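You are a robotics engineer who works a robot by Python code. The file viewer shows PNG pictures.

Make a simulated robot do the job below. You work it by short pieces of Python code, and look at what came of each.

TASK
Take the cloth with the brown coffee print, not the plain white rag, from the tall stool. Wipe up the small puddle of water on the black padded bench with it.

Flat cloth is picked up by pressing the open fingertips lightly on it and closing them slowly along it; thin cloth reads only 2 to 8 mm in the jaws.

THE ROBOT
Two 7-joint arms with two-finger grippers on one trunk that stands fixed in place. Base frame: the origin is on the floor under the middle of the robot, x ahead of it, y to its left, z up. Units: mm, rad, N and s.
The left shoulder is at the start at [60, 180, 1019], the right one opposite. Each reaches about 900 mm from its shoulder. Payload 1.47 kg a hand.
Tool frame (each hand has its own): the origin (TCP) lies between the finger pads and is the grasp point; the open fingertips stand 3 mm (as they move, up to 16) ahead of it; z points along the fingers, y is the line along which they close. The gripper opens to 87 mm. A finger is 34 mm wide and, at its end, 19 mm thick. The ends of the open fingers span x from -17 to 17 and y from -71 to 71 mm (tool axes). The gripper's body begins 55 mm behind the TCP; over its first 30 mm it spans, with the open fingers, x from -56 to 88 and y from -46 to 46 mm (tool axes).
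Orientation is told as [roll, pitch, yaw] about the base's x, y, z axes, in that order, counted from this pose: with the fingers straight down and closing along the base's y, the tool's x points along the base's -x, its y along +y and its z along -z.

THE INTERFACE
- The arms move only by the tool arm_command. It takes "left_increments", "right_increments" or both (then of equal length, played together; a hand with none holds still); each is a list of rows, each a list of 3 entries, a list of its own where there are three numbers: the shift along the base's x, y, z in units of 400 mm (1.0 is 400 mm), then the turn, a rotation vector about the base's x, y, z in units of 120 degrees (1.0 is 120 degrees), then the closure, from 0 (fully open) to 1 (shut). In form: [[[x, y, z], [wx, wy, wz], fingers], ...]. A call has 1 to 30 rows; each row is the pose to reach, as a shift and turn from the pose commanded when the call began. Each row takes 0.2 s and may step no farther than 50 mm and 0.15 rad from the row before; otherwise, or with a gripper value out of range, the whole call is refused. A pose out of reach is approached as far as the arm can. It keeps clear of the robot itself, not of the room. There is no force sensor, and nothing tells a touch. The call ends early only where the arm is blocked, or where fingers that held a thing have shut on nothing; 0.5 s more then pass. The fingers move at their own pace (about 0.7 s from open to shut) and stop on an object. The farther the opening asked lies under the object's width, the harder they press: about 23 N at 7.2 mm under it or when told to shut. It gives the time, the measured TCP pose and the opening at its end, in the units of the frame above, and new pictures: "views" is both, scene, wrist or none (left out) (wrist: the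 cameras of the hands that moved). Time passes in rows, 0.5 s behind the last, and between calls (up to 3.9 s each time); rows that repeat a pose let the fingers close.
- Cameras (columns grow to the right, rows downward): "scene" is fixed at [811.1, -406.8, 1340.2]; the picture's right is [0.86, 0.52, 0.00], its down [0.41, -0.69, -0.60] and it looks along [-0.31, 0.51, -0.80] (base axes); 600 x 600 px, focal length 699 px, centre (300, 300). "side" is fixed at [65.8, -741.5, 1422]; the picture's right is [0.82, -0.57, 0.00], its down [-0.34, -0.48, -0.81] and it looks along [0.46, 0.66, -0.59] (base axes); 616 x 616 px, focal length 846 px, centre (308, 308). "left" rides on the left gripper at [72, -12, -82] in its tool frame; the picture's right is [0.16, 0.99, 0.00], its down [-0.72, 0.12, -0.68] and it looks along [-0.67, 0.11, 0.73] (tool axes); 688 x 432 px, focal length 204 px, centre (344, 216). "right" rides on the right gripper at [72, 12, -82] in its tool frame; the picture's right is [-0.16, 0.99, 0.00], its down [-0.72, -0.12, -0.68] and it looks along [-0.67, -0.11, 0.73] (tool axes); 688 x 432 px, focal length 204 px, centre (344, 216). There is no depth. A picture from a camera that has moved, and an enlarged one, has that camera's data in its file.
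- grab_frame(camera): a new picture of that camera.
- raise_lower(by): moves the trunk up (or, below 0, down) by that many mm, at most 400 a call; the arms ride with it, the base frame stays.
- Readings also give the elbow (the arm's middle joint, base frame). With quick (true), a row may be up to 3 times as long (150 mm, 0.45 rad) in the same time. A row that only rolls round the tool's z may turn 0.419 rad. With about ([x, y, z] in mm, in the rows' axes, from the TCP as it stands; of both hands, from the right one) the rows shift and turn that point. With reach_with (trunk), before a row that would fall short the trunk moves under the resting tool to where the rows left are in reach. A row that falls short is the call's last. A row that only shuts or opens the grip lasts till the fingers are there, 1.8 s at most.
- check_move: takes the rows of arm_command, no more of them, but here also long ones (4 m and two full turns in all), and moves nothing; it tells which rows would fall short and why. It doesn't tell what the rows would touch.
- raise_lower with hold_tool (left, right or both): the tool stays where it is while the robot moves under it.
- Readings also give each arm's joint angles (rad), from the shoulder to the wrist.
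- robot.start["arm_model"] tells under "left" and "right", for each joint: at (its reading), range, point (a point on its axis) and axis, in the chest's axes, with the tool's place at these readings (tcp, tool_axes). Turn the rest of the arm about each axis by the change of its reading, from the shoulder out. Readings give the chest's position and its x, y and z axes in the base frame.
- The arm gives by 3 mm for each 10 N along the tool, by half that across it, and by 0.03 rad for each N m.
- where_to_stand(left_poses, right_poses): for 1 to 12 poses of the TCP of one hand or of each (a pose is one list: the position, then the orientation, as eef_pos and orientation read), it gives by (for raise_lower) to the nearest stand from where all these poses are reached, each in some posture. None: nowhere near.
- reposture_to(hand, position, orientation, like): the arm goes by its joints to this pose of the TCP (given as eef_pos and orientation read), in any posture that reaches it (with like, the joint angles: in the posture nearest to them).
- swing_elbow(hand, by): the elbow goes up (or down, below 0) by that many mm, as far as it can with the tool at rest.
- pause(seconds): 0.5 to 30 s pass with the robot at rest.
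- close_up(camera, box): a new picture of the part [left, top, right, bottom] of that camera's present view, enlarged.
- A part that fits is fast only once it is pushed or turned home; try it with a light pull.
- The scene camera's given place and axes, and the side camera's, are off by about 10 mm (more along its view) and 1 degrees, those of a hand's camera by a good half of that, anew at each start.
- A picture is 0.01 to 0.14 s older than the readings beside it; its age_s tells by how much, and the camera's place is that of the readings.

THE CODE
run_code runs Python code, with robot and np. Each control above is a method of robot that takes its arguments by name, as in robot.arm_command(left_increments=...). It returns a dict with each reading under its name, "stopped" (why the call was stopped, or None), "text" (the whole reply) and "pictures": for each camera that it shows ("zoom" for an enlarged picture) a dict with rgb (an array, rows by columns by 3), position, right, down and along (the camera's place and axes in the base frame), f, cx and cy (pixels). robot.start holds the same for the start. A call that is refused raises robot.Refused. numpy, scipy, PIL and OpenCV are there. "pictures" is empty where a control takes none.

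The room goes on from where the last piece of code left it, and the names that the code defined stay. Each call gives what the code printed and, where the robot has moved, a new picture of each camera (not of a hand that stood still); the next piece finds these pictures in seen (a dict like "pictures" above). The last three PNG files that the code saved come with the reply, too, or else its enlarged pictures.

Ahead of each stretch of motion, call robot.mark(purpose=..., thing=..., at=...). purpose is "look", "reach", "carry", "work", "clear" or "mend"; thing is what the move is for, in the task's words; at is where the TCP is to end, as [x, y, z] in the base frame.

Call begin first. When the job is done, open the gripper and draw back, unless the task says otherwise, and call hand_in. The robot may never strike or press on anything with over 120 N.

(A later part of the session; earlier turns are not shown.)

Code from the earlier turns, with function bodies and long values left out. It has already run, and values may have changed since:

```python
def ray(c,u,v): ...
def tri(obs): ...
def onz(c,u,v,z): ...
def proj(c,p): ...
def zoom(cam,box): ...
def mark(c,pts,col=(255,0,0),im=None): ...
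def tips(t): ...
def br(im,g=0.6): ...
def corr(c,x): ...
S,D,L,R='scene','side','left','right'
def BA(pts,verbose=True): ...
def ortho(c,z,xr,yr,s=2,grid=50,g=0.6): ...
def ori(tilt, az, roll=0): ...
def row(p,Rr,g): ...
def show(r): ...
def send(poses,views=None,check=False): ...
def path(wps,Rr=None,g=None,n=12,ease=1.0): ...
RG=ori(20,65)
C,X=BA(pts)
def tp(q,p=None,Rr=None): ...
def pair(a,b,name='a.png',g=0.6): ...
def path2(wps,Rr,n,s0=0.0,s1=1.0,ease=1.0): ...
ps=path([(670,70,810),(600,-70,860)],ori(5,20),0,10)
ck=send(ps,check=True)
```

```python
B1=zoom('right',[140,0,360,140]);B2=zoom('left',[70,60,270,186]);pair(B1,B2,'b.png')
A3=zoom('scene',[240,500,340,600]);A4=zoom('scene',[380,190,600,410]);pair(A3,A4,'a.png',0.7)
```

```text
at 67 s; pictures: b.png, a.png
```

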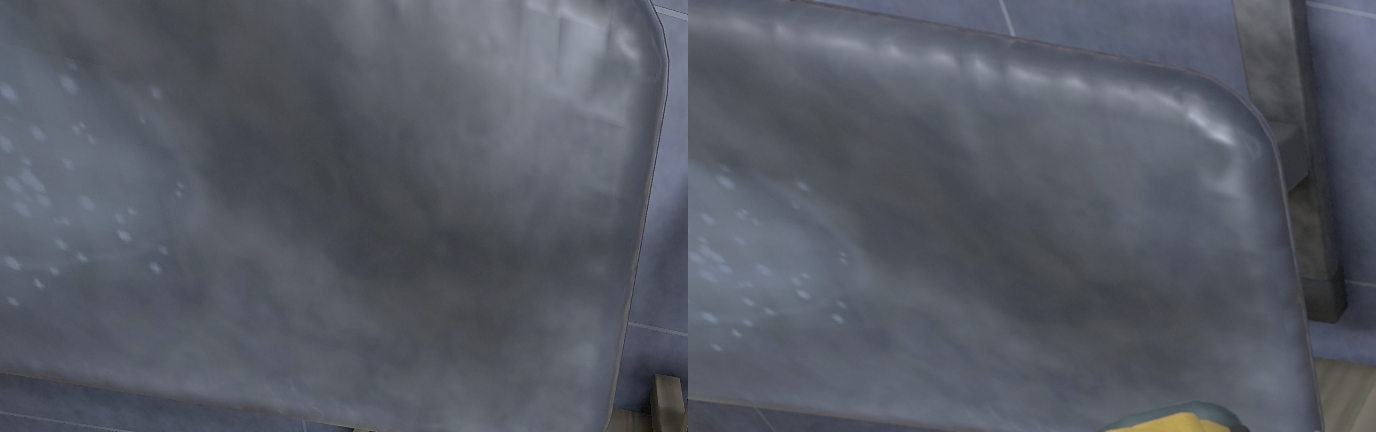

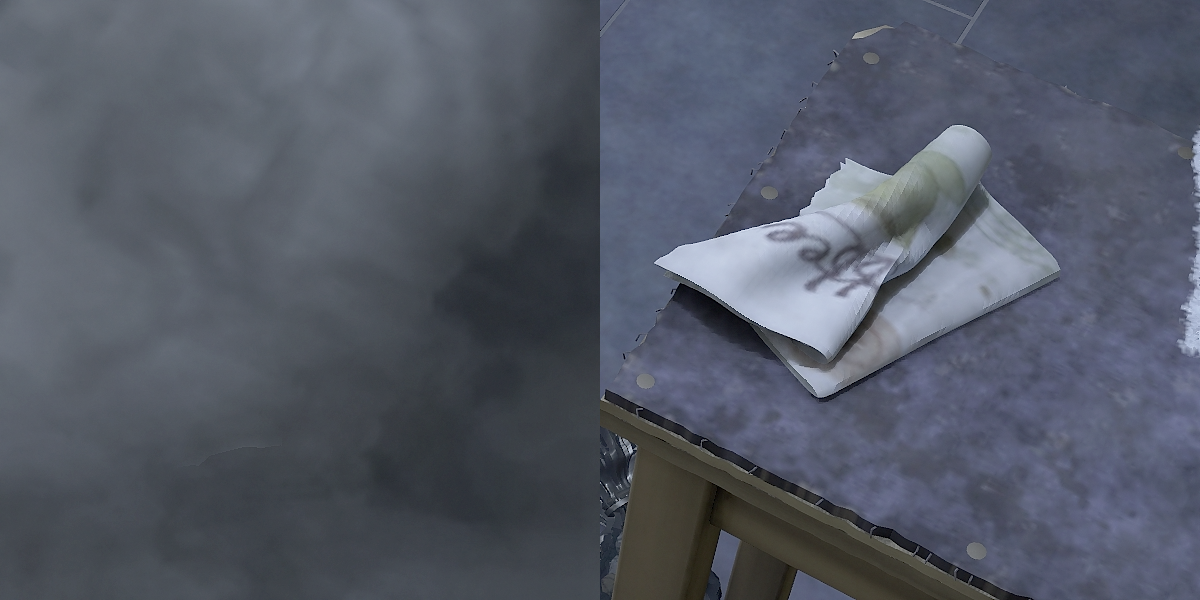

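Request:
hand_in()

```text
Handed in.
```

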